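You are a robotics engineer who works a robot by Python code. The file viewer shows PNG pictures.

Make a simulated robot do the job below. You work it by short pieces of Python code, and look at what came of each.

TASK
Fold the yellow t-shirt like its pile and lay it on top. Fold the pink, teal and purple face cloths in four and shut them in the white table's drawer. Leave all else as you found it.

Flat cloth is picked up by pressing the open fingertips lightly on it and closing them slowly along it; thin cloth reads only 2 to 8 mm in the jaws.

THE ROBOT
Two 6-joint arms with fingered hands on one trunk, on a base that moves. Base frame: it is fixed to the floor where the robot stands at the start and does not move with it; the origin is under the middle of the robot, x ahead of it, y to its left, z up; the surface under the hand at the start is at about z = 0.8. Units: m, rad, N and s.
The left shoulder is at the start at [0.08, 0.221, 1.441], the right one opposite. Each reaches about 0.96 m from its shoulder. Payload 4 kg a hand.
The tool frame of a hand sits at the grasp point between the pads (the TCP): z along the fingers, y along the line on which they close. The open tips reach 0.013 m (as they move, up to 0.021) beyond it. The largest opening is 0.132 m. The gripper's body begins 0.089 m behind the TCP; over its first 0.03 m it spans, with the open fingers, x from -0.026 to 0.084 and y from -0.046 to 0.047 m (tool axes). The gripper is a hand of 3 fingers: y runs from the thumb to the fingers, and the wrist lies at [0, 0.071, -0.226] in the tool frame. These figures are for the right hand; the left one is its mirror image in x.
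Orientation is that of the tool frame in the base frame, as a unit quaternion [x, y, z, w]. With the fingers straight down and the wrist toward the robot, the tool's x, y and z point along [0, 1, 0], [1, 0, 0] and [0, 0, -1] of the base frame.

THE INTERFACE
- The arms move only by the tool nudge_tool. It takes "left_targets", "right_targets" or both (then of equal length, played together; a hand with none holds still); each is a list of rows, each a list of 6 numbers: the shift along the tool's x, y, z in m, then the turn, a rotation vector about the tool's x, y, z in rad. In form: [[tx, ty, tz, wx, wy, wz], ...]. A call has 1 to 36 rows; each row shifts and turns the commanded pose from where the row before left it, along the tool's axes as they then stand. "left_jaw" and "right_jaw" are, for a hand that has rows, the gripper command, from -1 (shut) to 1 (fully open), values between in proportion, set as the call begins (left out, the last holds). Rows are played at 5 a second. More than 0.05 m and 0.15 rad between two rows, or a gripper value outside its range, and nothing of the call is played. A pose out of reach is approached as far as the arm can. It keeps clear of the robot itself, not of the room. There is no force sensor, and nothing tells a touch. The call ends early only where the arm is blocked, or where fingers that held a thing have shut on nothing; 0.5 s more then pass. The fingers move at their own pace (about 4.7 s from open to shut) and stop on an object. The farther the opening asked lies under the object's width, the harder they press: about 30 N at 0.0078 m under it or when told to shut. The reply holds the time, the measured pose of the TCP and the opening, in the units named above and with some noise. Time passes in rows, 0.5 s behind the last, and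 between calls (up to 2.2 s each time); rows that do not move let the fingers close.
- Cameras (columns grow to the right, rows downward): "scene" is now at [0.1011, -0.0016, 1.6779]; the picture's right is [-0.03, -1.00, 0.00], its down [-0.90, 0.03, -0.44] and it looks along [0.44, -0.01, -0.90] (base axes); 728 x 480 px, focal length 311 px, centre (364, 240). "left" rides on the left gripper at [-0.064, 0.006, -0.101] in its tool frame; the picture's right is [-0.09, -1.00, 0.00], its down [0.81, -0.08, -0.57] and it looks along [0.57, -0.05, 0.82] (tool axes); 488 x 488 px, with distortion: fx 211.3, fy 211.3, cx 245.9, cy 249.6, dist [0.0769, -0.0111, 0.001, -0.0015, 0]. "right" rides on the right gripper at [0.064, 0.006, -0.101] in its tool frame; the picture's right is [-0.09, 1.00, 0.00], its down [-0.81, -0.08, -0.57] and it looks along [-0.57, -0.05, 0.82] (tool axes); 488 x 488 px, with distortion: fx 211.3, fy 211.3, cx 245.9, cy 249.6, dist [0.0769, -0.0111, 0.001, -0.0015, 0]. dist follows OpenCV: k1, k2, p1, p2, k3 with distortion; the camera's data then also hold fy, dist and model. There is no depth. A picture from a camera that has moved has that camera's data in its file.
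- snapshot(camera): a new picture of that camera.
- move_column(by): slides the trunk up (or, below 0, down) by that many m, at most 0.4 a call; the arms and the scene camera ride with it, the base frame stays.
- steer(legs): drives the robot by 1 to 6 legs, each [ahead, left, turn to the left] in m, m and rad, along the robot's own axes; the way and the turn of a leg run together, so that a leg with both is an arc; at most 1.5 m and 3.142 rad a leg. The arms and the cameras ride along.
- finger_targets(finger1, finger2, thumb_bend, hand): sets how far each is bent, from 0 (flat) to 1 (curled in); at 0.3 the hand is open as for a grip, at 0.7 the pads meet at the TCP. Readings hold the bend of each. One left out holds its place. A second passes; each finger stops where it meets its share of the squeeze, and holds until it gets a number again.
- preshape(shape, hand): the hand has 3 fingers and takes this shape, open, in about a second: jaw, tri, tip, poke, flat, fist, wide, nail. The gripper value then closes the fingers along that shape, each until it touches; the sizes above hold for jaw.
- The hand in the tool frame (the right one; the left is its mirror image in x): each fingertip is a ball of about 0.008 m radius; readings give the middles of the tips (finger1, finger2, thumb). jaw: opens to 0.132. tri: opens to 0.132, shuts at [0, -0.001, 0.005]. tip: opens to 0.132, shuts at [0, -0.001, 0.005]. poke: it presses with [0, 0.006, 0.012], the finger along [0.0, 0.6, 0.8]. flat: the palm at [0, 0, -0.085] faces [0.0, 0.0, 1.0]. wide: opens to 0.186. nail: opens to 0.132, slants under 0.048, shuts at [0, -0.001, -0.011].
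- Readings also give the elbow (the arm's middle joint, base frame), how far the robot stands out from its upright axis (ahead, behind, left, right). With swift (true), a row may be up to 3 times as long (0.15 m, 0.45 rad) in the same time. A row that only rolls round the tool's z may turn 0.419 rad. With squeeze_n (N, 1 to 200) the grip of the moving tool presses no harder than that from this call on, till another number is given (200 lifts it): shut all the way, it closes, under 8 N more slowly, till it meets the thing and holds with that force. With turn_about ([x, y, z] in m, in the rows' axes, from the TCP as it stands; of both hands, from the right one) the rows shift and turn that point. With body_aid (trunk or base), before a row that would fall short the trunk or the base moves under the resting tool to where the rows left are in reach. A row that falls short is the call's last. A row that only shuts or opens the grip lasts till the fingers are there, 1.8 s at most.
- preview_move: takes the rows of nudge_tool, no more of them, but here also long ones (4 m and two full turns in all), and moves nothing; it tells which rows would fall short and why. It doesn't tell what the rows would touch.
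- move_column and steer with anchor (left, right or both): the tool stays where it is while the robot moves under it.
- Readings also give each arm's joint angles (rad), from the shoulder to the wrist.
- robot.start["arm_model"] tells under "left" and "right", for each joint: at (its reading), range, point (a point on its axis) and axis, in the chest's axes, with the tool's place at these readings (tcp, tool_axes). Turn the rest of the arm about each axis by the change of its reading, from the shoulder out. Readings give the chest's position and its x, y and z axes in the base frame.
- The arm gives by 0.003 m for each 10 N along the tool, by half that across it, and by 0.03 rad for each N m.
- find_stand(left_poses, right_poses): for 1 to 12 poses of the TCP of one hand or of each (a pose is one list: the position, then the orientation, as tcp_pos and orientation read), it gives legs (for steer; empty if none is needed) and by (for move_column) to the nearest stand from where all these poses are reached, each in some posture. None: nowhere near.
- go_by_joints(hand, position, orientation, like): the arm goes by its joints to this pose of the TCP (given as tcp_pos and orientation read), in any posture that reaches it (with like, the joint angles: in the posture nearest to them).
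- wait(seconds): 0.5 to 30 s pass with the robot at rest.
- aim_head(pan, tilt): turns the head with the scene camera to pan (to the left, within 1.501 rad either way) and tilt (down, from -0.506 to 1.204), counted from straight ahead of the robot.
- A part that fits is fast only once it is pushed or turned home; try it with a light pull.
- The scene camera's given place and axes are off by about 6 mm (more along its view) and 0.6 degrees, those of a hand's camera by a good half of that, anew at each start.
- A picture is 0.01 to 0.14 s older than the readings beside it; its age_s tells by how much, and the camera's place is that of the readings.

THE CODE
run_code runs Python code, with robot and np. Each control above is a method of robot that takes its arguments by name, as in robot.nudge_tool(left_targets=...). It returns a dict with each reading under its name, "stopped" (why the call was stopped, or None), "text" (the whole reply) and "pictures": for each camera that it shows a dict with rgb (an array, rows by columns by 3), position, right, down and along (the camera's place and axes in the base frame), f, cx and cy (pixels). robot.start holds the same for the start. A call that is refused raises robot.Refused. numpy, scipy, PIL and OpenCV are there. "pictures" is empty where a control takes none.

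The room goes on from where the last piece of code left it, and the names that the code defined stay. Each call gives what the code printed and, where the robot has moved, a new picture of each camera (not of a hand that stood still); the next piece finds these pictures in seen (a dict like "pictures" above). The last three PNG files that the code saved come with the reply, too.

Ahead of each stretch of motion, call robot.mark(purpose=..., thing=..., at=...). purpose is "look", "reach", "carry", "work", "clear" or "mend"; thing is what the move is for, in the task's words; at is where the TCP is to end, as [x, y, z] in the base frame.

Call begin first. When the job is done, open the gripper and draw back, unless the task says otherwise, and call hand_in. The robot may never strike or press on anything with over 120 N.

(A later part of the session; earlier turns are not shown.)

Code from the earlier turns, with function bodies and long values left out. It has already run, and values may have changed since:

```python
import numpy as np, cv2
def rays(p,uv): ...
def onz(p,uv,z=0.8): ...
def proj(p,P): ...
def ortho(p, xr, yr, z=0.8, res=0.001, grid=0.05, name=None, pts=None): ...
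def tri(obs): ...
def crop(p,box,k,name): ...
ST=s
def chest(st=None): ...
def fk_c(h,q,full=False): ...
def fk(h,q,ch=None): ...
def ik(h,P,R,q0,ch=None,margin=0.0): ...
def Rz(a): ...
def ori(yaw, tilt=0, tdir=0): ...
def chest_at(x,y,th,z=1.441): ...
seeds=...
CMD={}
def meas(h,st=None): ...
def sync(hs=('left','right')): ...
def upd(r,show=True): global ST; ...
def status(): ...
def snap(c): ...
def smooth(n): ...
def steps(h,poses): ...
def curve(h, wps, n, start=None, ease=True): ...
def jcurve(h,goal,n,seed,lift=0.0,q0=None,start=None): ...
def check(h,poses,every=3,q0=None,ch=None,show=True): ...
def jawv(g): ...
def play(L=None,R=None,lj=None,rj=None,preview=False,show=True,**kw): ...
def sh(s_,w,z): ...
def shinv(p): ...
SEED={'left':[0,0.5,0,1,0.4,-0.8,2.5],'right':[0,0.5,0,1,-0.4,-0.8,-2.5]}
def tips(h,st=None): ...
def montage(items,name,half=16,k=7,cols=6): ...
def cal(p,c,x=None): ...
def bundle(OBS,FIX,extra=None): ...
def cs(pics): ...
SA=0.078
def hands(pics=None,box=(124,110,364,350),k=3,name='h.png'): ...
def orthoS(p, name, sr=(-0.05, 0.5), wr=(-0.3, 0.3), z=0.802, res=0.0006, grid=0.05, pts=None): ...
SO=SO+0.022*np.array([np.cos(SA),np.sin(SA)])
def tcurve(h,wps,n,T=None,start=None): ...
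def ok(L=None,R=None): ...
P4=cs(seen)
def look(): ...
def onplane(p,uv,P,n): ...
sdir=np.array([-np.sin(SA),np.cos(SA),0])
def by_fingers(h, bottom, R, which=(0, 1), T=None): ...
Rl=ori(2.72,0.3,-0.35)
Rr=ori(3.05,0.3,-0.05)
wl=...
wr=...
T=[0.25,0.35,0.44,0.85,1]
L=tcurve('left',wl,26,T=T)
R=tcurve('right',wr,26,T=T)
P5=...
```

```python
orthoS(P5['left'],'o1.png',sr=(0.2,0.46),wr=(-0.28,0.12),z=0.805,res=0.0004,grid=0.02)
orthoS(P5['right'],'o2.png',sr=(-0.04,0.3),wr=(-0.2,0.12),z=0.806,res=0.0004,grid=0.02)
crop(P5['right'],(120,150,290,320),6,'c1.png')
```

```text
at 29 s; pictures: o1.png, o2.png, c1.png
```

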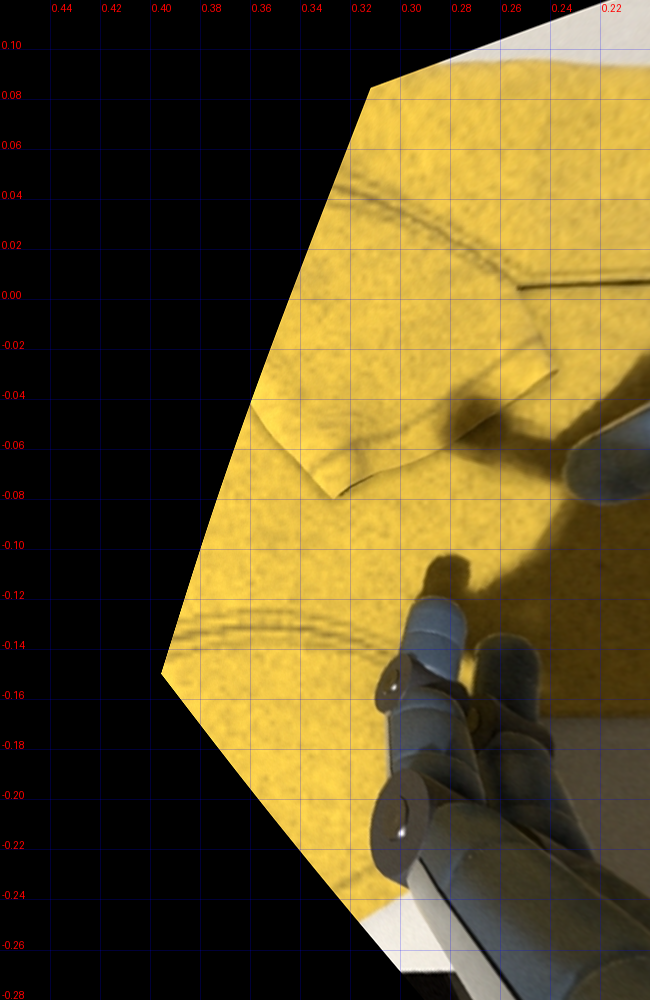

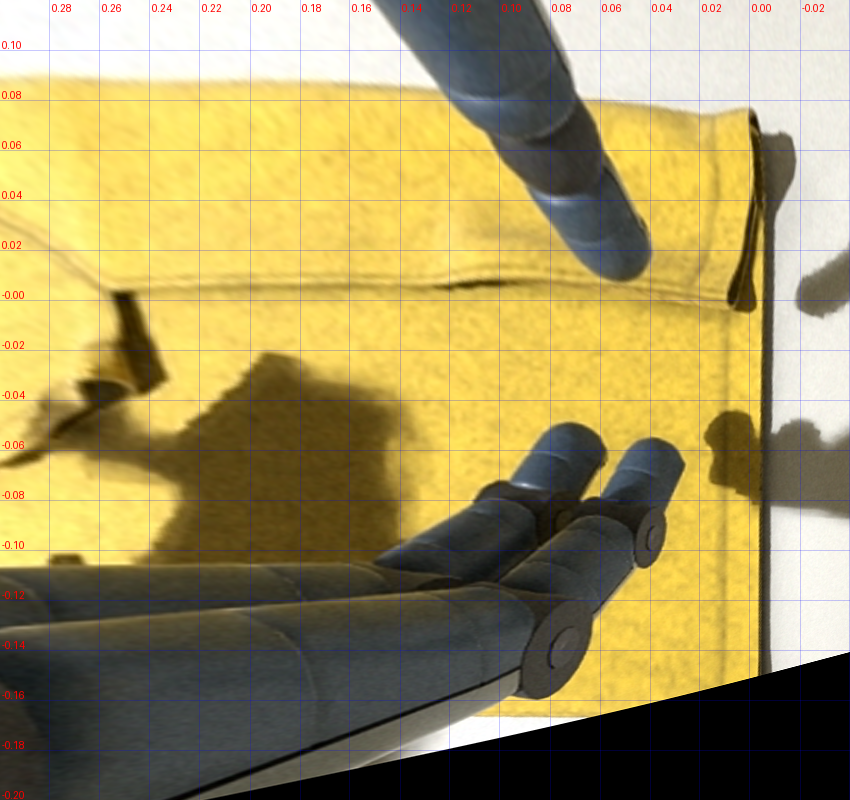

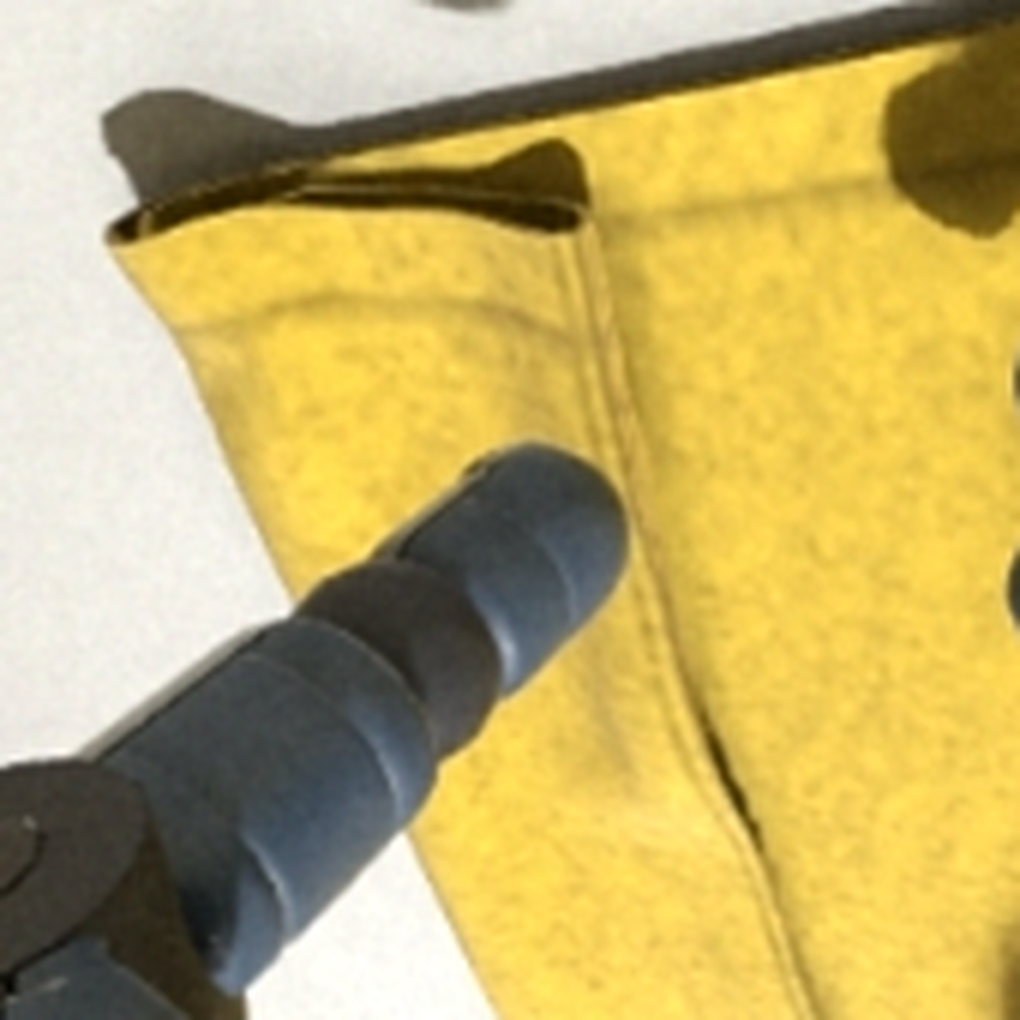

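```python
def ch_shift(dv,du=0,dz=0):
    c,C=chest();return c+C@np.array([du,dv,0])+[0,0,dz],C
for dv in (0,-0.06,-0.1):
    ch=ch_shift(dv);print('dv',dv)
    for h,P,yaw,sd in (('left',sh(0.32,-0.215,0.815),2.75,SEED['left']),('left',sh(0.32,-0.215,0.815),3.0,SEED['left']),('left',sh(0.32,0.02,0.83),2.95,SEED['left']),('right',sh(0.024,-0.135,0.815),3.2,SEED['right']),
        ('right',sh(0.40,-0.06,0.83),-1.5,seeds[1]),('right',sh(0.40,0.06,0.83),-1.5,seeds[1]),('right',sh(0.40,-0.06,0.83),1.65,seeds[2]),('right',sh(0.03,-0.06,0.82),1.65,seeds[2]),('right',sh(0.03,-0.06,0.82),-1.5,seeds[1]),
        ('left',sh(0.03,0.06,0.82),1.65,seeds[3]),('left',sh(0.03,-0.06,0.82),1.65,seeds[3]),('left',sh(0.40,0.06,0.83),1.65,seeds[3]),('left',sh(0.40,-0.06,0.83),1.65,seeds[3])):
        q,e=ik(h,P,ori(yaw),sd,ch);print('  ',h,shinv(P),yaw,f'{e*1000:.0f}',np.round(q,2))
```

```text
dv 0
   left [ 0.32  -0.215] 2.75 4 [-0.38 -0.53  0.    2.04  0.1  -0.82  3.  ]
   left [ 0.32  -0.215] 3.0 45 [-0.21 -0.55  0.    2.04  0.17 -0.78  3.  ]
   left [0.32 0.02] 2.95 11 [-0.19  0.06  0.    1.57  0.1  -0.94  3.  ]
   right [ 0.024 -0.135] 3.2 0 [-0.18 -0.37  0.    1.94 -0.16 -0.89 -2.88]
   right [ 0.4  -0.06] -1.5 0 [-0.73  0.39  0.    1.13  0.57 -1.08  2.16]
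   right [0.4  0.06] -1.5 3 [-0.6   0.9   0.    0.21  0.79 -0.84  1.72]
   right [ 0.4  -0.06] 1.65 9 [-0.9   0.91  0.    0.21 -0.41 -1.68 -0.6 ]
   right [ 0.03 -0.06] 1.65 0 [-0.3   0.06  0.    1.55 -0.68 -1.79 -1.37]
   right [ 0.03 -0.06] -1.5 0 [ 0.06  0.01  0.    1.61  0.7  -1.64  1.56]
   left [0.03 0.06] 1.65 0 [-0.57  0.82  0.    0.35  0.76 -0.9   1.74]
   left [ 0.03 -0.06] 1.65 0 [-0.7   0.35  0.    1.17  0.59 -1.1   2.11]
   left [0.4  0.06] 1.65 0 [ 0.09  0.36  0.    1.18  0.7  -1.61  1.48]
   left [ 0.4  -0.06] 1.65 0 [ 0.12  0.02  0.    1.63  0.7  -1.71  1.53]
dv -0.06
   left [ 0.32  -0.215] 2.75 0 [-0.07 -0.57  0.    2.06  0.34 -0.86  2.6 ]
   left [ 0.32  -0.215] 3.0 6 [-0.13 -0.58  0.    2.06  0.1  -0.79  3.  ]
   left [0.32 0.02] 2.95 0 [-0.06  0.04  0.    1.6   0.16 -0.96  2.89]
   right [ 0.024 -0.135] 3.2 0 [-0.41 -0.32  0.    1.9  -0.33 -0.96 -2.61]
   right [ 0.4  -0.06] -1.5 0 [-0.81  0.54  0.    0.89  0.56 -0.96  2.18]
   right [0.4  0.06] -1.5 29 [-0.68  0.92  0.    0.21  0.78 -0.76  1.78]
   right [ 0.4  -0.06] 1.65 42 [-0.96  0.94  0.    0.21 -0.38 -1.66 -0.55]
   right [ 0.03 -0.06] 1.65 0 [-0.43  0.12  0.    1.48 -0.65 -1.87 -1.25]
   right [ 0.03 -0.06] -1.5 0 [-0.09  0.01  0.    1.61  0.69 -1.54  1.68]
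   left [0.03 0.06] 1.65 0 [-0.48  0.6   0.    0.76  0.69 -1.1   1.81]
   left [ 0.03 -0.06] 1.65 0 [-0.6   0.24  0.    1.32  0.61 -1.19  2.05]
   left [0.4  0.06] 1.65 0 [ 0.21  0.39  0.    1.14  0.68 -1.67  1.38]
   left [ 0.4  -0.06] 1.65 0 [ 0.27  0.05  0.    1.59  0.69 -1.8   1.41]
dv -0.1
   left [ 0.32  -0.215] 2.75 0 [ 0.17 -0.56  0.    2.06  0.49 -0.96  2.33]
   left [ 0.32  -0.215] 3.0 0 [ 0.07 -0.59  0.    2.07  0.26 -0.82  2.74]
   left [0.32 0.02] 2.95 0 [ 0.04  0.04  0.    1.6   0.24 -0.98  2.77]
   right [ 0.024 -0.135] 3.2 0 [-0.54 -0.27  0.    1.87 -0.41 -1.02 -2.47]
   right [ 0.4  -0.06] -1.5 0 [-0.86  0.69  0.    0.63  0.59 -0.85  2.15]
   right [0.4  0.06] -1.5 49 [-0.73  0.93  0.    0.21  0.78 -0.71  1.82]
   right [ 0.4  -0.06] 1.65 65 [-0.99  0.95  0.    0.21 -0.36 -1.64 -0.52]
   right [ 0.03 -0.06] 1.65 0 [-0.52  0.17  0.    1.42 -0.63 -1.91 -1.17]
   right [ 0.03 -0.06] -1.5 0 [-0.2   0.03  0.    1.59  0.68 -1.47  1.76]
   left [0.03 0.06] 1.65 0 [-0.42  0.52  0.    0.89  0.69 -1.19  1.79]
   left [ 0.03 -0.06] 1.65 0 [-0.53  0.17  0.    1.41  0.63 -1.25  2.  ]
   left [0.4  0.06] 1.65 0 [ 0.28  0.42  0.    1.09  0.67 -1.7   1.31]
   left [ 0.4  -0.06] 1.65 0 [ 0.36  0.08  0.    1.55  0.67 -1.85  1.33]
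at 29 s; pictures: none, as the robot has not moved
```

```python
gl=(sh(0.313,-0.214,0.8125),ori(2.66));gr=(sh(0.026,-0.134,0.8125),ori(3.2))
L=curve('left',[(gl[0]+[0.004,0,0.028],gl[1]),(gl[0]+[0,0,0.008],gl[1]),gl],12);R=curve('right',[(gr[0]+[0.004,0,0.028],gr[1]),(gr[0]+[0,0,0.008],gr[1]),gr],12)
check('left',L,show=False);check('right',R,show=False)
if ok(L,R):
    robot.mark(purpose='reach',thing='yellow t-shirt',at=gr[0].tolist())
    r=play(L,R)
    dz=[meas(h)[0][2]-CMD[h][0][2] for h in ('left','right')]
    hands(name='h0.png')
    if all(0.001<d<0.006 for d in dz):
        robot.mark(purpose='work',thing='yellow t-shirt',at=gr[0].tolist())
        r=play([CMD['left']]*6,[CMD['right']]*6,lj=0,rj=0)
        print(ST['left_fingertips'],ST['right_fingertips'])
        P6=look();hands(P6);orthoS(P6['scene'],'o1.png',pts=[CMD['left'][0],CMD['right'][0]])
```

```text
left worst 0.0 mm, max dq 0.04, joint margin 0.07
right worst 0.0 mm, max dq 0.06, joint margin 0.11
every row is in reach
left fingertips at the last pose, as now bent (base frame): [[0.273, 0.347, 0.806], [0.261, 0.325, 0.806], [0.314, 0.311, 0.807]]
right fingertips at the last pose, as now bent (base frame): [[0.367, 0.031, 0.806], [0.366, 0.055, 0.807], [0.419, 0.046, 0.808]]
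left p [0.2898 0.324  0.8154] dp(mm) [-0.4 -1.1  2.9] drot [ 0.005 -0.004  0.002] gap 0.0371 q [-0.43, -0.53, 0.0, 2.04, 0.11, -0.82, 2.96]
right p [0.3916 0.0452 0.8157] dp(mm) [-0.7  0.   3.2] drot [-0.001 -0.001 -0.002] gap 0.0353 q [-0.19, -0.37, 0.0, 1.95, -0.18, -0.89, -2.86]
t 31.6 base [-0.0087, 0.1925, 0.075] chest z 1.4416
left p [0.2906 0.3237 0.8149] dp(mm) [ 0.4 -1.4  2.4] drot [ 0.003 -0.01   0.002] gap 0.0 q [-0.43, -0.53, 0.0, 2.04, 0.11, -0.81, 2.96]
right p [0.3912 0.0453 0.8152] dp(mm) [-1.1  0.1  2.7] drot [-0.001 -0.004 -0.005] gap 0.0011 q [-0.19, -0.38, 0.0, 1.95, -0.18, -0.89, -2.86]
t 35.7 base [-0.0087, 0.1925, 0.075] chest z 1.4412
[[-0.0116, 0.0016, 0.0046], [0.0125, 0.0011, 0.0039], [-0.0006, -0.0092, 0.003]] [[0.0123, 0.0053, 0.0053], [-0.0127, 0.0062, 0.0047], [0.0006, -0.0091, 0.0038]]
at 36 s; pictures: scene, right, left, h0.png, h.png, o1.png
```

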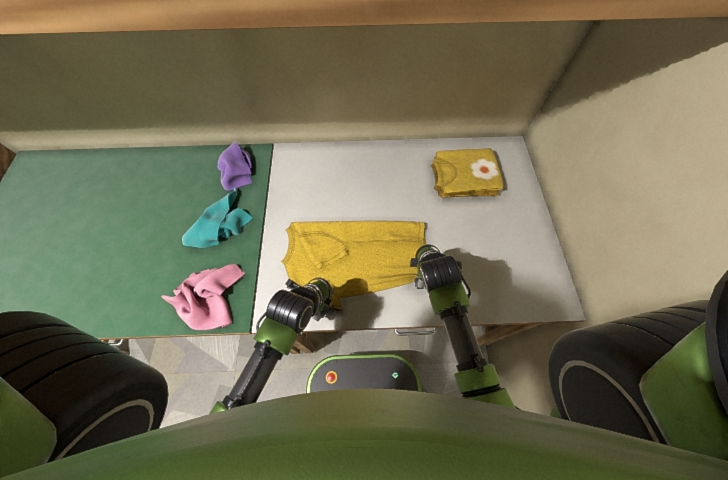

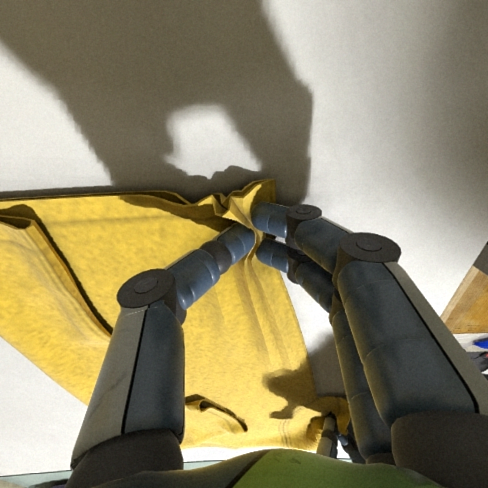

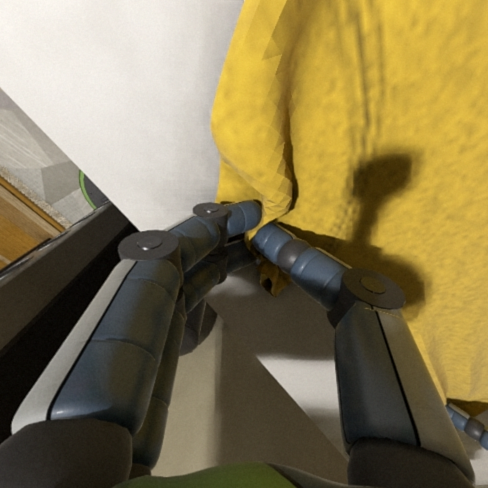

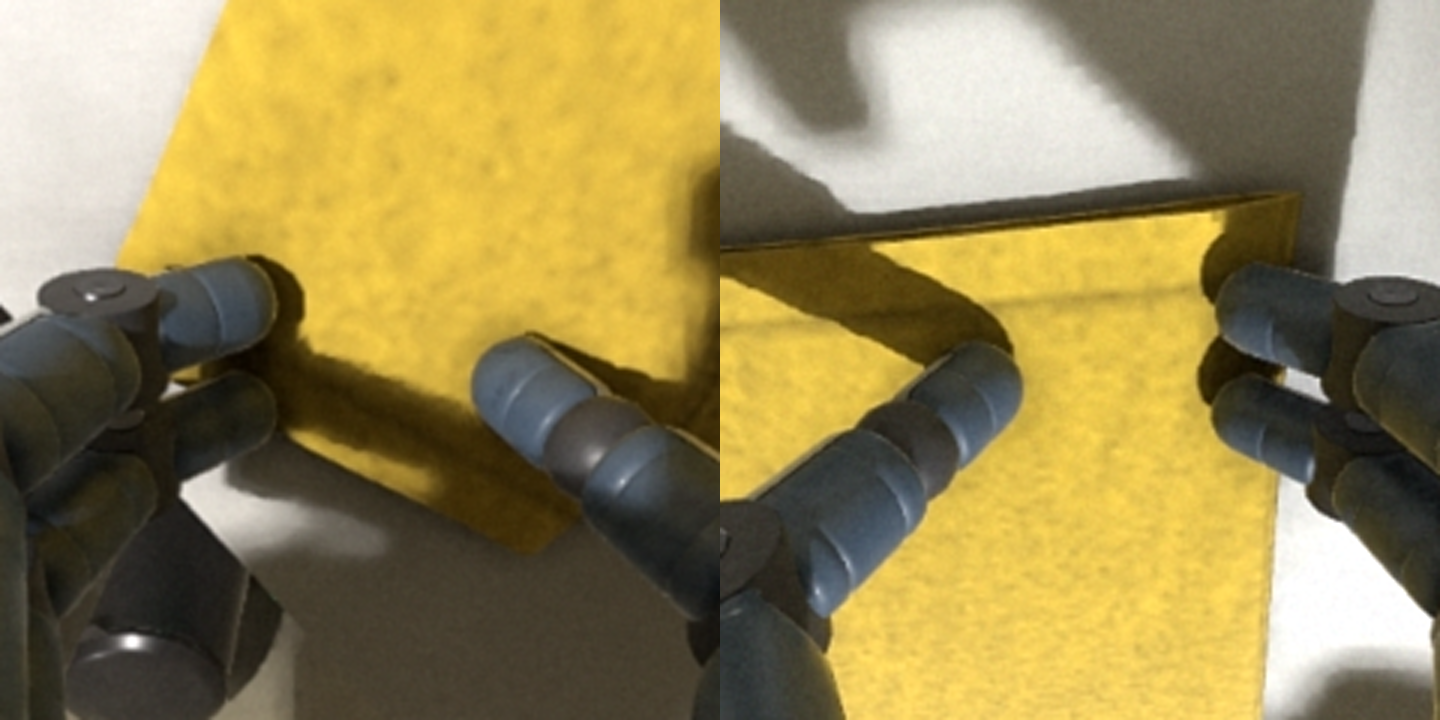

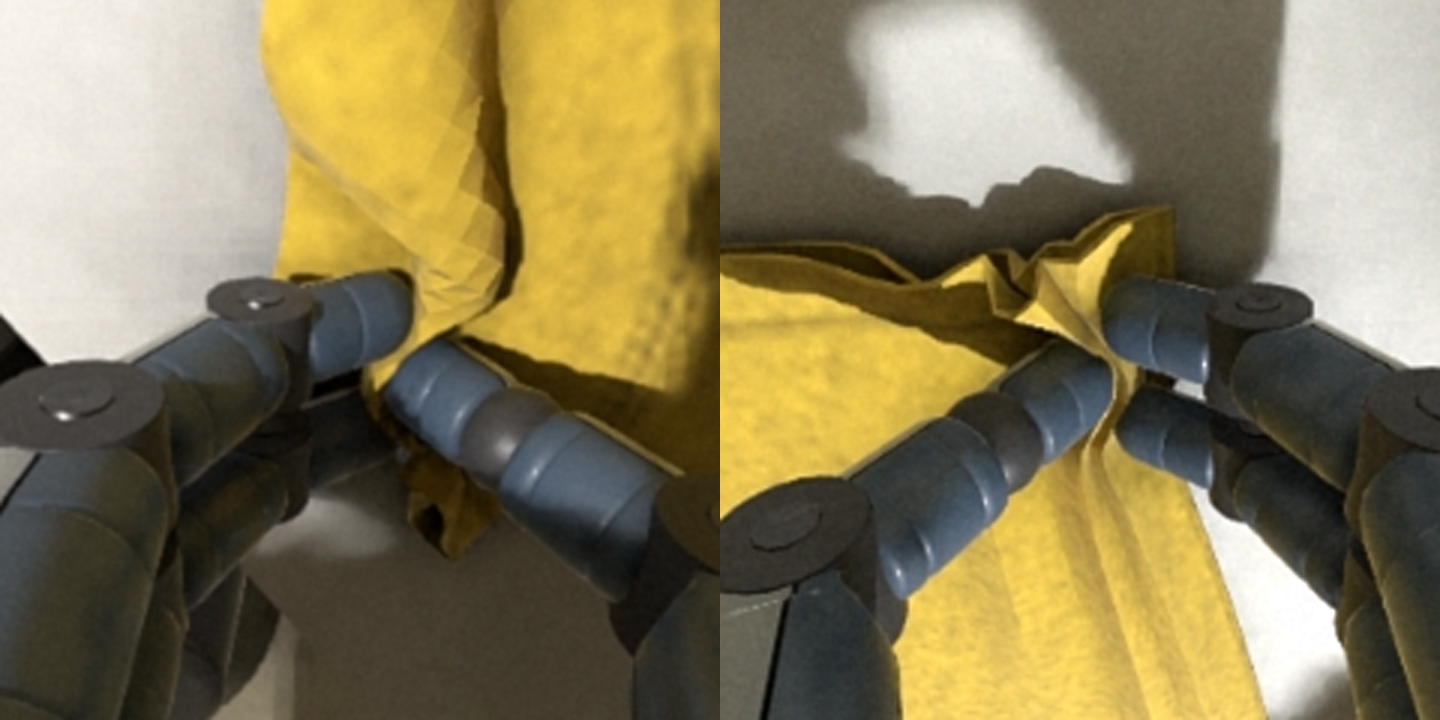

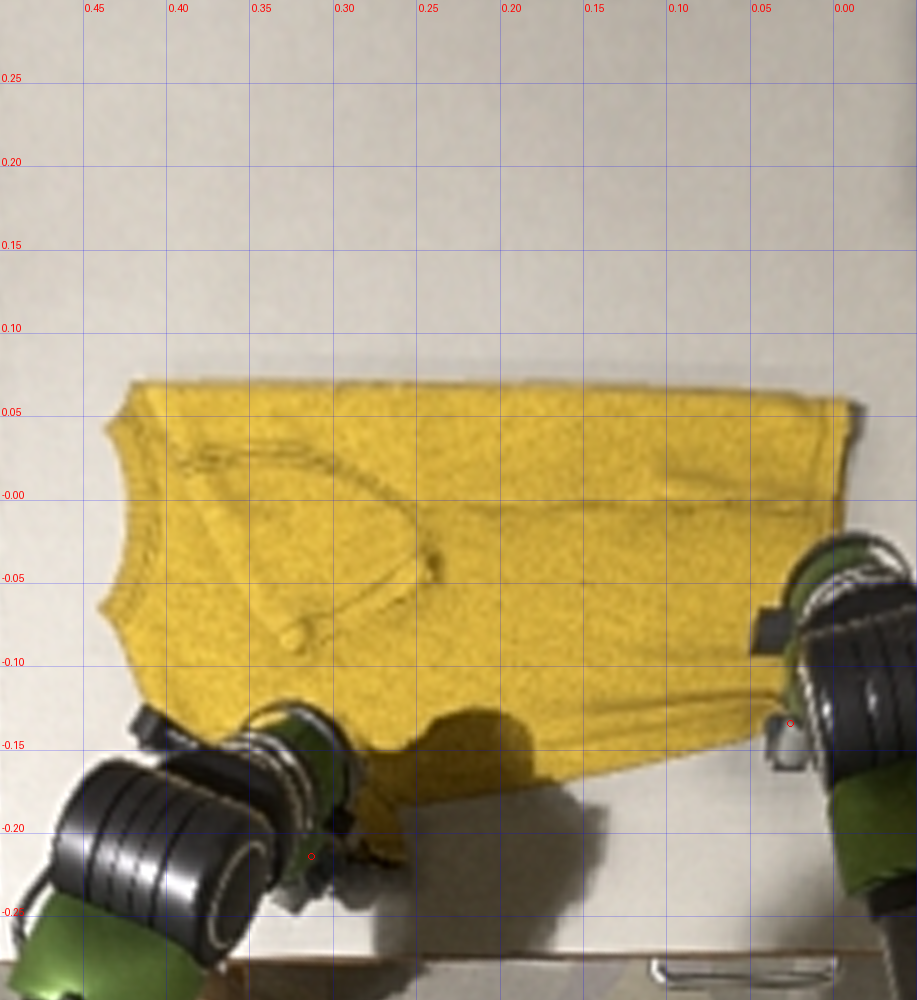

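```python
SO=SO-0.013*np.array([np.cos(SA),np.sin(SA)])
print(shinv(CMD['left'][0]),shinv(CMD['right'][0]))
wl=[(sh(0.311,-0.175,0.868),ori(2.68,-0.1,0)),(sh(0.308,-0.097,0.90),ori(2.74,-0.22,0)),(sh(0.305,-0.022,0.88),ori(2.8,-0.33,0)),(sh(0.303,0.02,0.838),ori(2.85,-0.4,0))]
wr=[(sh(0.026,-0.113,0.833),ori(3.2,-0.1,SA)),(sh(0.026,-0.094,0.845),ori(3.18,-0.22,SA)),(sh(0.026,-0.072,0.843),ori(3.15,-0.35,SA)),(sh(0.026,-0.056,0.833),ori(3.12,-0.45,SA))]
L=tcurve('left',wl,18);R=tcurve('right',wr,18)
check('left',L,show=False);check('right',R,show=False)
if ok(L,R):
    robot.mark(purpose='work',thing='yellow t-shirt',at=wr[-1][0].tolist())
    r=play(L,R)
    P7=look();hands(P7);orthoS(P7['scene'],'o1.png',pts=[CMD['left'][0],CMD['right'][0]])
```

```text
[ 0.313 -0.201] [ 0.026 -0.121]
left worst 0.7 mm, max dq 0.10, joint margin 0.00
right worst 0.0 mm, max dq 0.05, joint margin 0.05
every row is in reach
left fingertips at the last pose, as now bent (base frame): [[0.511, 0.344, 0.832], [0.505, 0.32, 0.835], [0.519, 0.329, 0.831]]
right fingertips at the last pose, as now bent (base frame): [[0.45, 0.038, 0.831], [0.449, 0.062, 0.831], [0.465, 0.049, 0.826]]
left p [0.5119 0.3316 0.8374] dp(mm) [ 0.6 -0.7 -0.6] drot [-0.002  0.    -0.002] gap 0.0 q [-0.22, 0.28, 0.0, 1.34, 0.15, -1.33, 3.01]
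right p [0.457  0.0499 0.8328] dp(mm) [-0.1 -0.4 -0.2] drot [ 0.003 -0.002 -0.004] gap 0.0011 q [-0.12, 0.07, 0.0, 1.61, -0.09, -1.44, -2.93]
t 39.8 base [-0.0087, 0.1925, 0.075] chest z 1.4411
at 40 s; pictures: scene, right, left, h.png, o1.png
```

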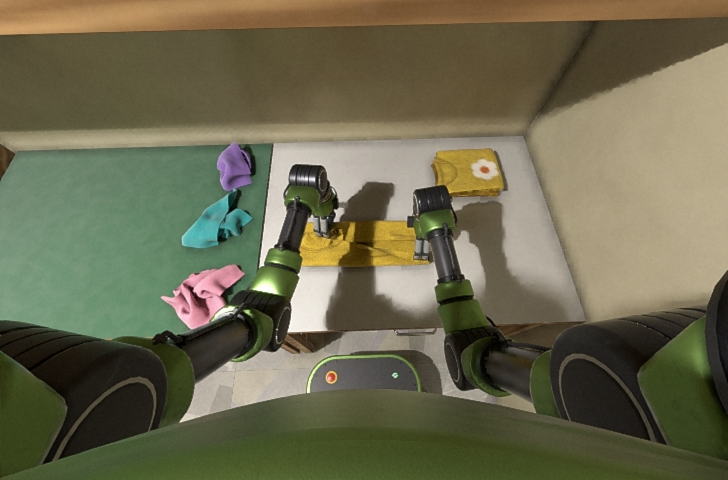

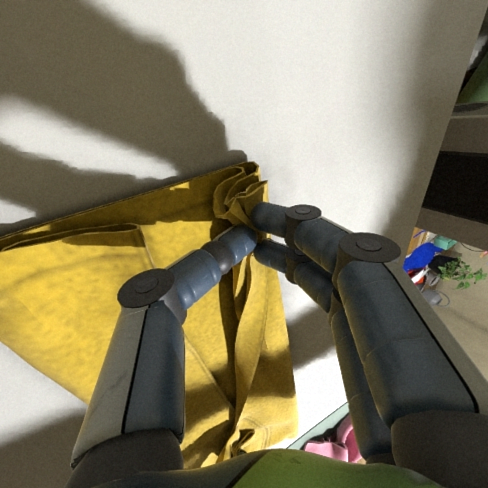

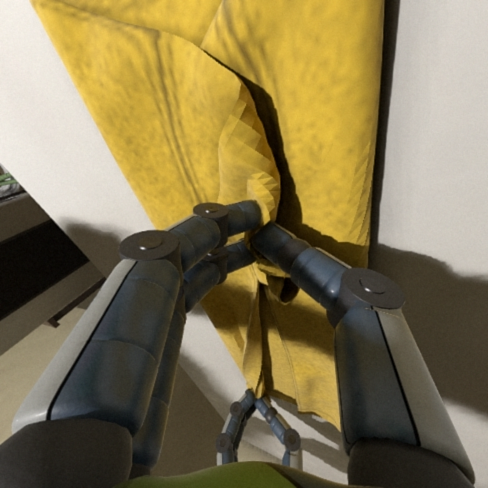

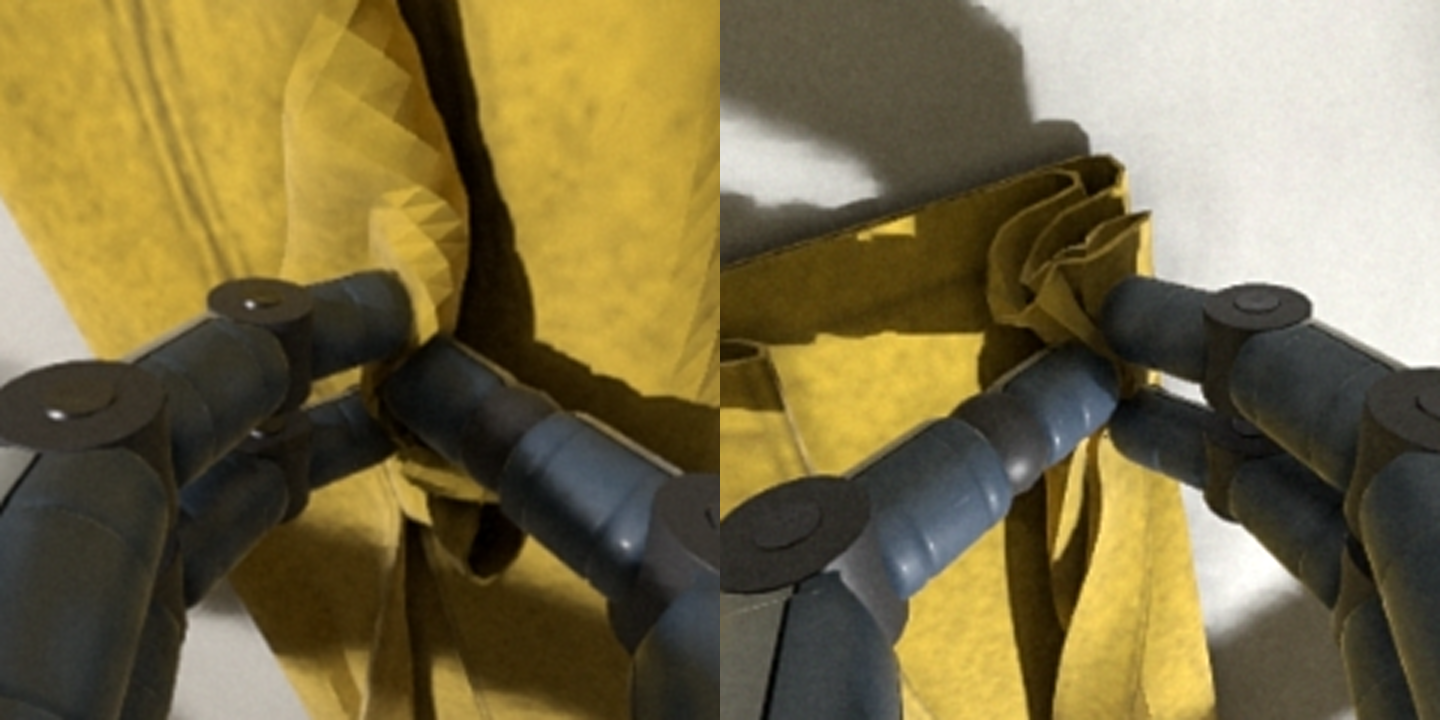

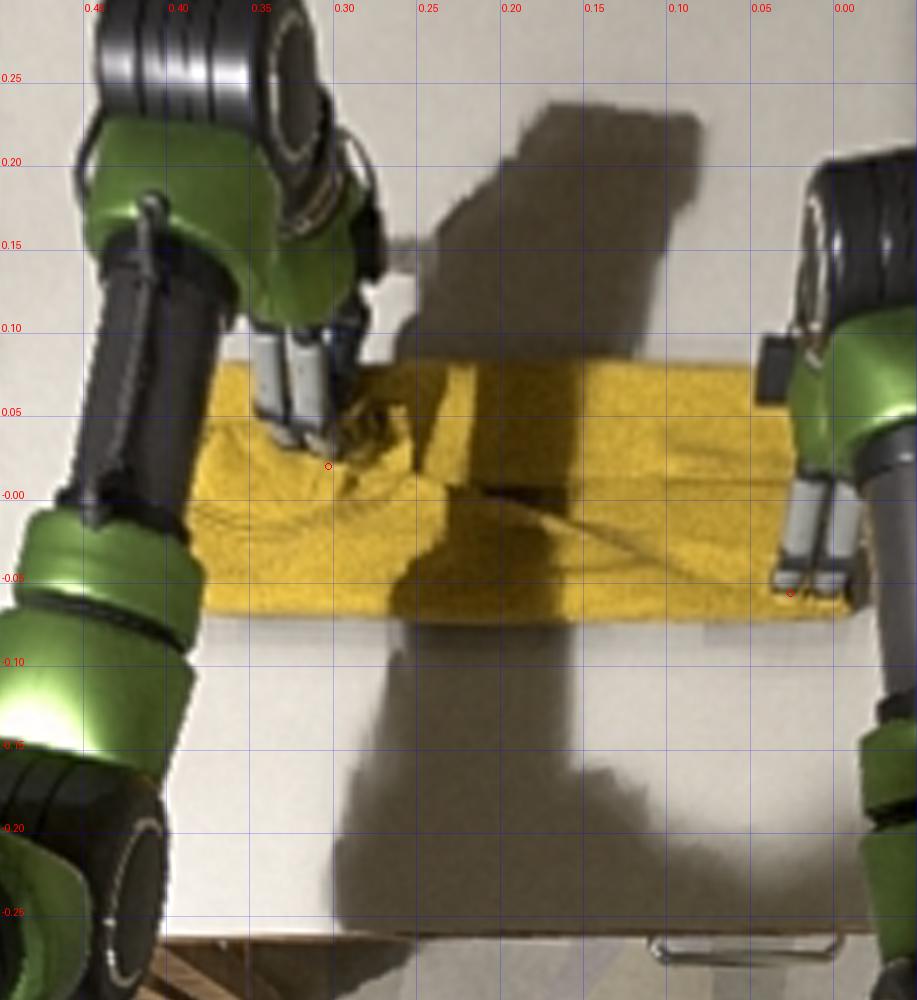

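```python
wl=[(sh(0.305,-0.03,0.878),ori(2.76,-0.25,0)),(sh(0.309,-0.10,0.888),ori(2.7,-0.1,0)),(sh(0.310,-0.135,0.872),ori(2.68,-0.05,0)),(sh(0.309,-0.10,0.882),ori(2.7,-0.12,0)),(sh(0.306,-0.05,0.868),ori(2.74,-0.25,0)),(sh(0.304,-0.014,0.836),ori(2.78,-0.35,0))]
wr=[(sh(0.026,-0.078,0.84),ori(3.12,-0.3,SA)),(sh(0.026,-0.108,0.83),ori(3.15,-0.12,SA)),(sh(0.026,-0.122,0.822),ori(3.17,-0.05,SA)),(sh(0.026,-0.108,0.828),ori(3.16,-0.15,SA)),(sh(0.026,-0.09,0.831),ori(3.14,-0.3,SA)),(sh(0.026,-0.074,0.829),ori(3.12,-0.45,SA))]
L=tcurve('left',wl,24);R=tcurve('right',wr,24)
check('left',L,show=False);check('right',R,show=False)
if ok(L,R):
    robot.mark(purpose='mend',thing='yellow t-shirt',at=wr[-1][0].tolist())
    r=play(L,R)
    P7=look();hands(P7);orthoS(P7['scene'],'o1.png',pts=[CMD['left'][0],CMD['right'][0]])
```

```text
left worst 0.5 mm, max dq 0.11, joint margin 0.00
right worst 0.0 mm, max dq 0.07, joint margin 0.07
every row is in reach
left fingertips at the last pose, as now bent (base frame): [[0.478, 0.342, 0.829], [0.471, 0.319, 0.834], [0.485, 0.326, 0.829]]
right fingertips at the last pose, as now bent (base frame): [[0.432, 0.036, 0.827], [0.433, 0.06, 0.827], [0.446, 0.048, 0.822]]
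left p [0.4776 0.3292 0.8348] dp(mm) [ 0.3 -1.5 -1.2] drot [-0.001 -0.004  0.003] gap 0.0 q [-0.22, 0.16, 0.0, 1.51, 0.19, -1.32, 2.95]
right p [0.4383 0.0481 0.8292] dp(mm) [-0.9 -0.8  0.2] drot [ 0.001 -0.003  0.003] gap 0.0007 q [-0.13, 0.02, 0.0, 1.66, -0.09, -1.43, -2.93]
t 45.0 base [-0.0087, 0.1925, 0.075] chest z 1.4411
at 45 s; pictures: scene, right, left, h.png, o1.png
```

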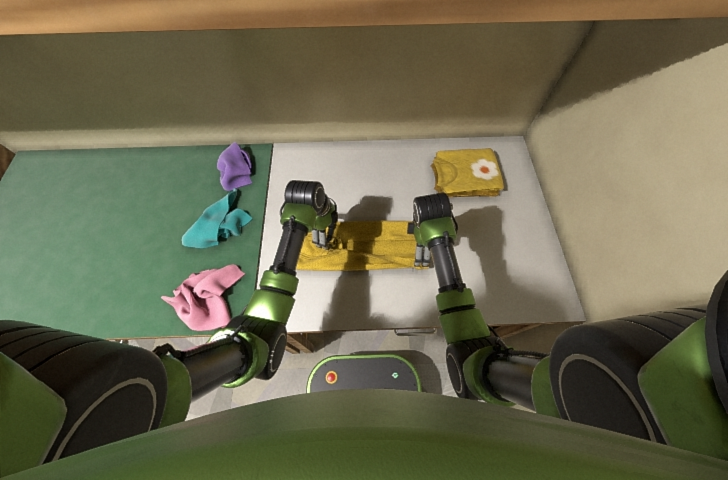

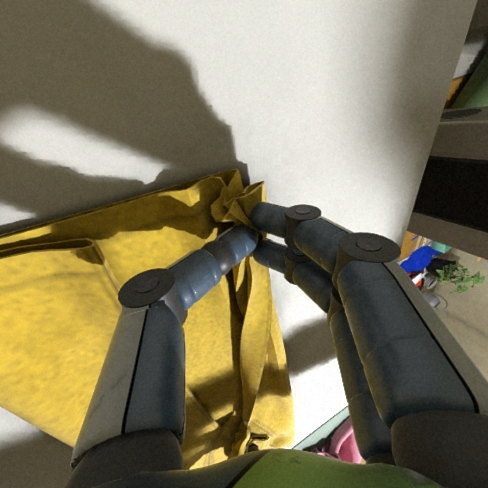

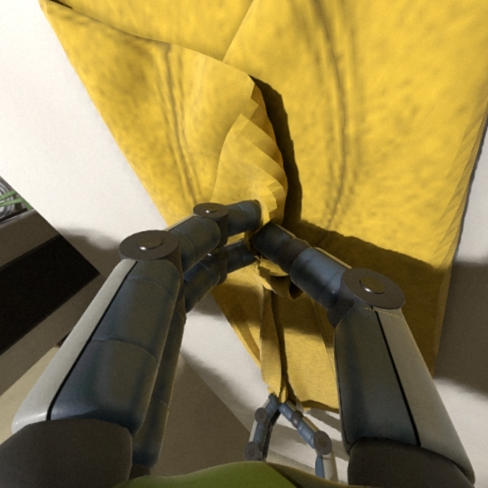

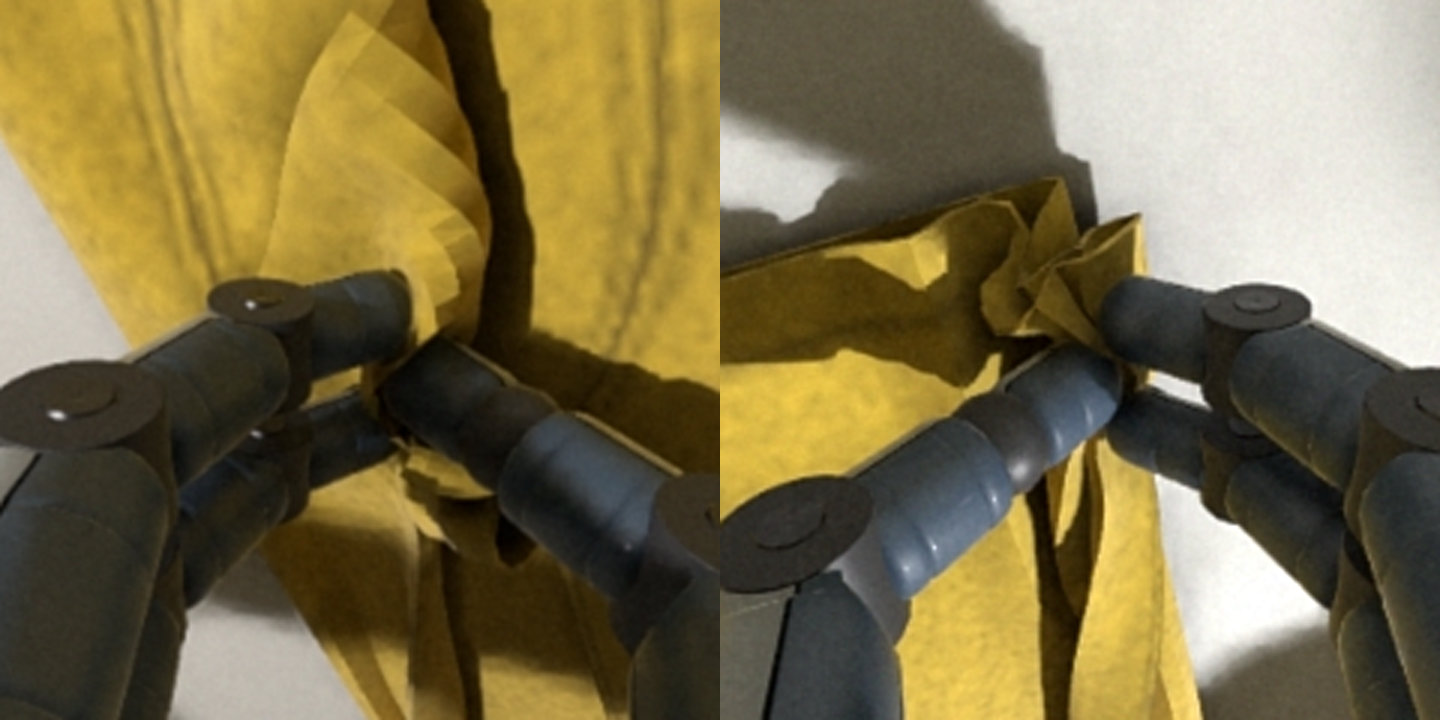

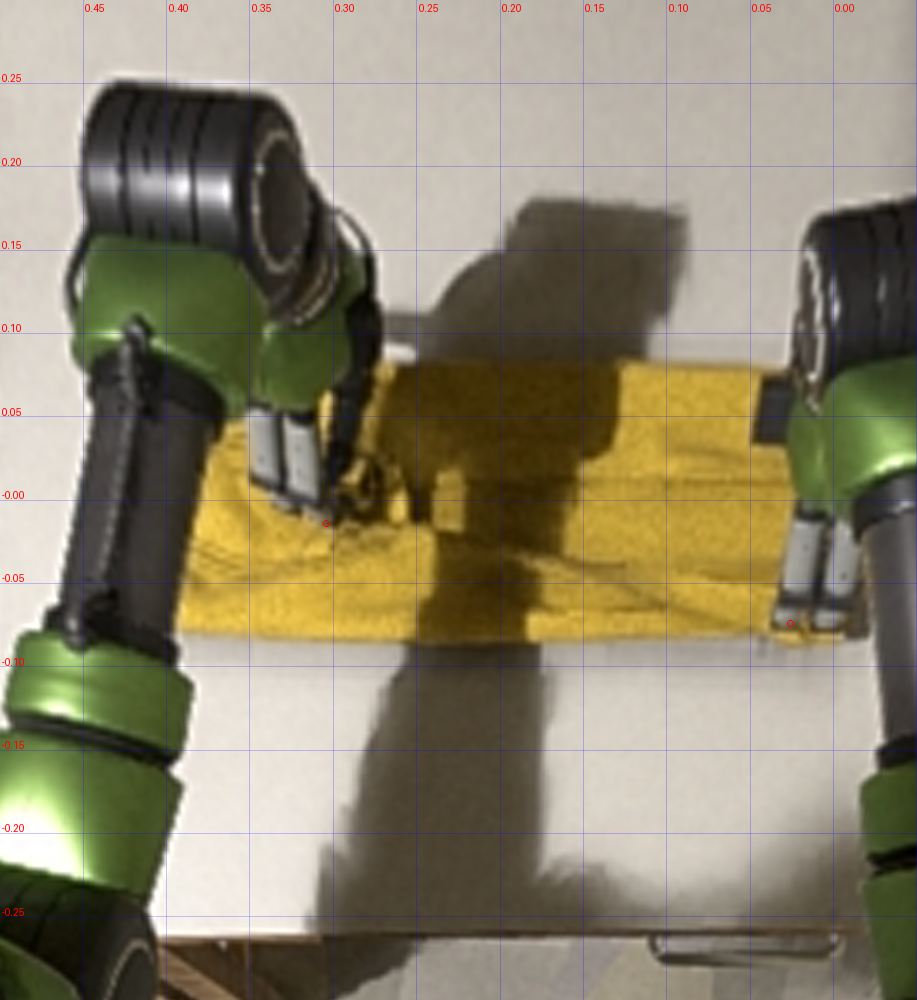

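```python
wl=[(sh(0.304,-0.008,0.838),ori(2.78,-0.33,0)),(sh(0.304,-0.006,0.85),ori(2.76,-0.15,0)),(sh(0.312,-0.025,0.868),ori(2.74,0.25,-0.3))]
wr=[(sh(0.026,-0.058,0.832),ori(3.12,-0.42,SA)),(sh(0.026,-0.048,0.842),ori(3.12,-0.2,SA)),(sh(0.028,-0.055,0.862),ori(3.1,0.25,0))]
T=[0.3,0.6,1]
L=tcurve('left',wl,14,T=T);R=tcurve('right',wr,14,T=T)
check('left',L,show=False);check('right',R,show=False)
if ok(L,R):
    robot.mark(purpose='clear',thing='yellow t-shirt',at=wr[-1][0].tolist())
    r=play(L,R,lj=0.036,rj=0.036)
    P8=look();hands(P8,box=(100,60,400,420),k=2);orthoS(P8['scene'],'o1.png',wr=(-0.15,0.15),pts=[CMD['left'][0],CMD['right'][0]])
```

```text
left worst 0.0 mm, max dq 0.09, joint margin 0.06
right worst 0.0 mm, max dq 0.11, joint margin 0.08
every row is in reach
left fingertips at the last pose, as now bent (base frame): [[0.469, 0.348, 0.862], [0.46, 0.326, 0.863], [0.475, 0.333, 0.867]]
right fingertips at the last pose, as now bent (base frame): [[0.453, 0.04, 0.856], [0.455, 0.064, 0.857], [0.466, 0.052, 0.861]]
left p [0.4658 0.337  0.8674] dp(mm) [ 0.1 -0.8 -0.6] drot [ 0.003 -0.     0.002] gap 0.0378 q [-0.21, -0.23, 0.0, 1.91, 0.28, -0.78, 2.76]
right p [0.4567 0.0522 0.8621] dp(mm) [-1.3 -0.1  0.1] drot [0.006 0.    0.002] gap 0.0364 q [-0.22, -0.34, 0.0, 1.99, -0.39, -0.76, -2.64]
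t 48.2 base [-0.0087, 0.1925, 0.075] chest z 1.4411
at 48 s; pictures: scene, right, left, h.png, o1.png
```

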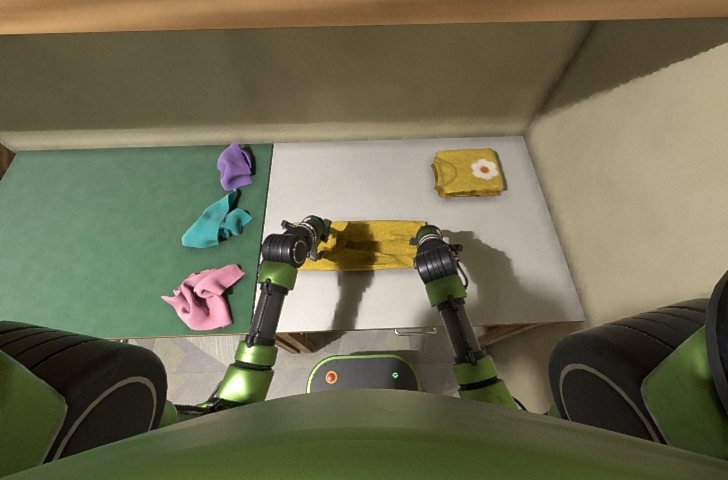

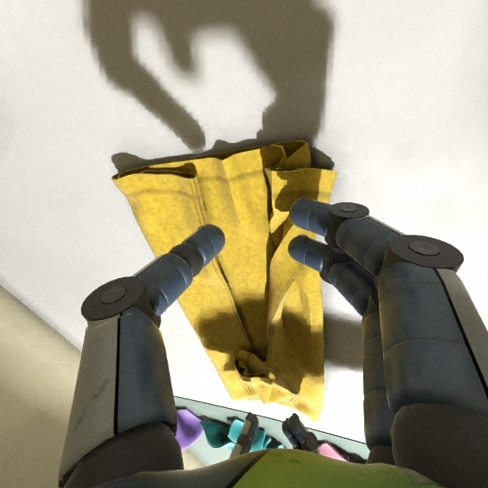

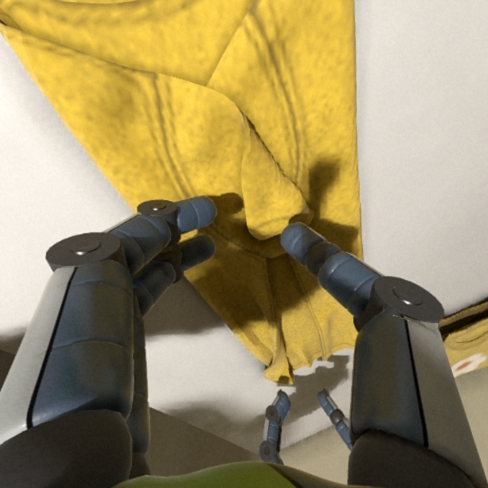

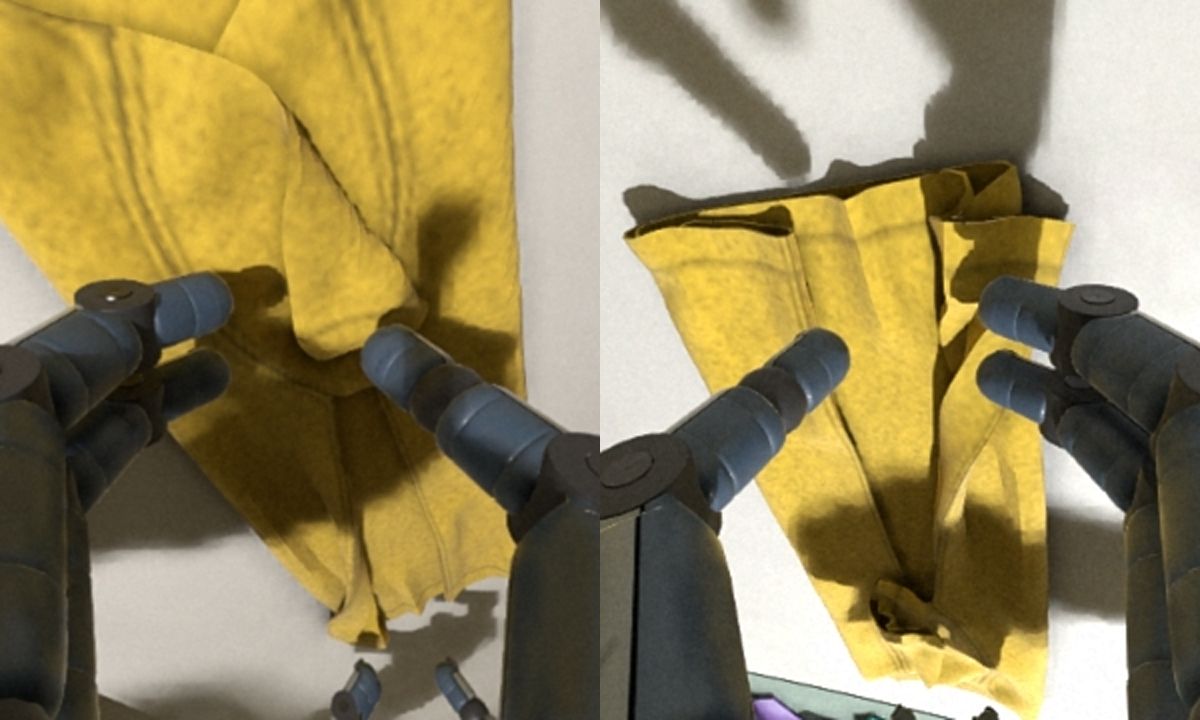

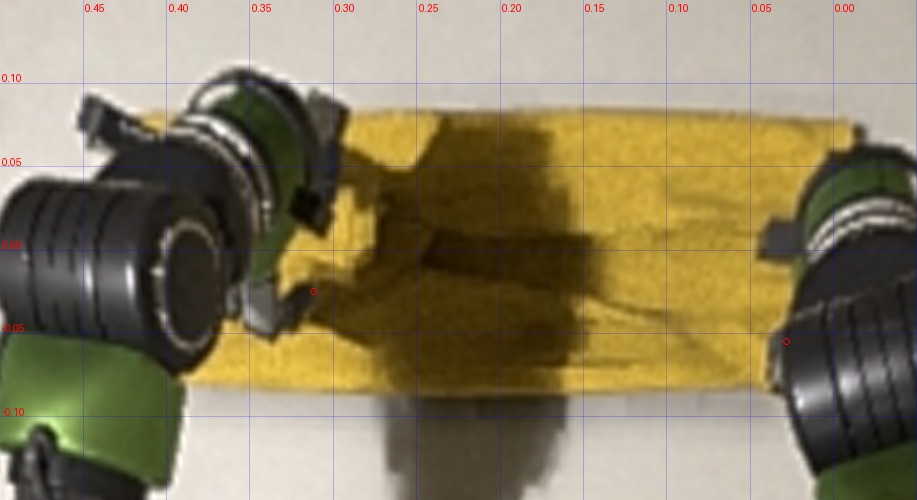

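```python
orthoS(P8['left'],'o1.png',sr=(0.2,0.46),wr=(-0.12,0.12),z=0.815,res=0.0003,grid=0.02)
orthoS(P8['right'],'o2.png',sr=(-0.04,0.3),wr=(-0.12,0.12),z=0.812,res=0.0003,grid=0.02)
for a,b in (((268,386),(335.5,171.5)),((279,384),(308,141)),((288,378),(270,168)),((258,239),(270,377))):
    X,e=tri([(P8['left'],a),(P8['right'],b)]);print(shinv(X),X[2],e)
crop(P8['right'],(200,120,360,420),4,'c1.png')
```

```text
[ 0.01  -0.098] 0.8189012608990512 [array([-0.3,  0.1]), array([-0.8, -0. ])]
[-0.009 -0.083] 0.8158563755754189 [array([-0.2,  0.1]), array([-0.5,  0. ])]
[ 0.002 -0.062] 0.8185103585152195 [array([ 1.4, -0.3]), array([ 3.6, -0.1])]
[ 0.277 -0.018] 0.8240955101188843 [array([-1.1,  0.3]), array([-0.7, -0.1])]
at 48 s; pictures: o1.png, o2.png, c1.png
```

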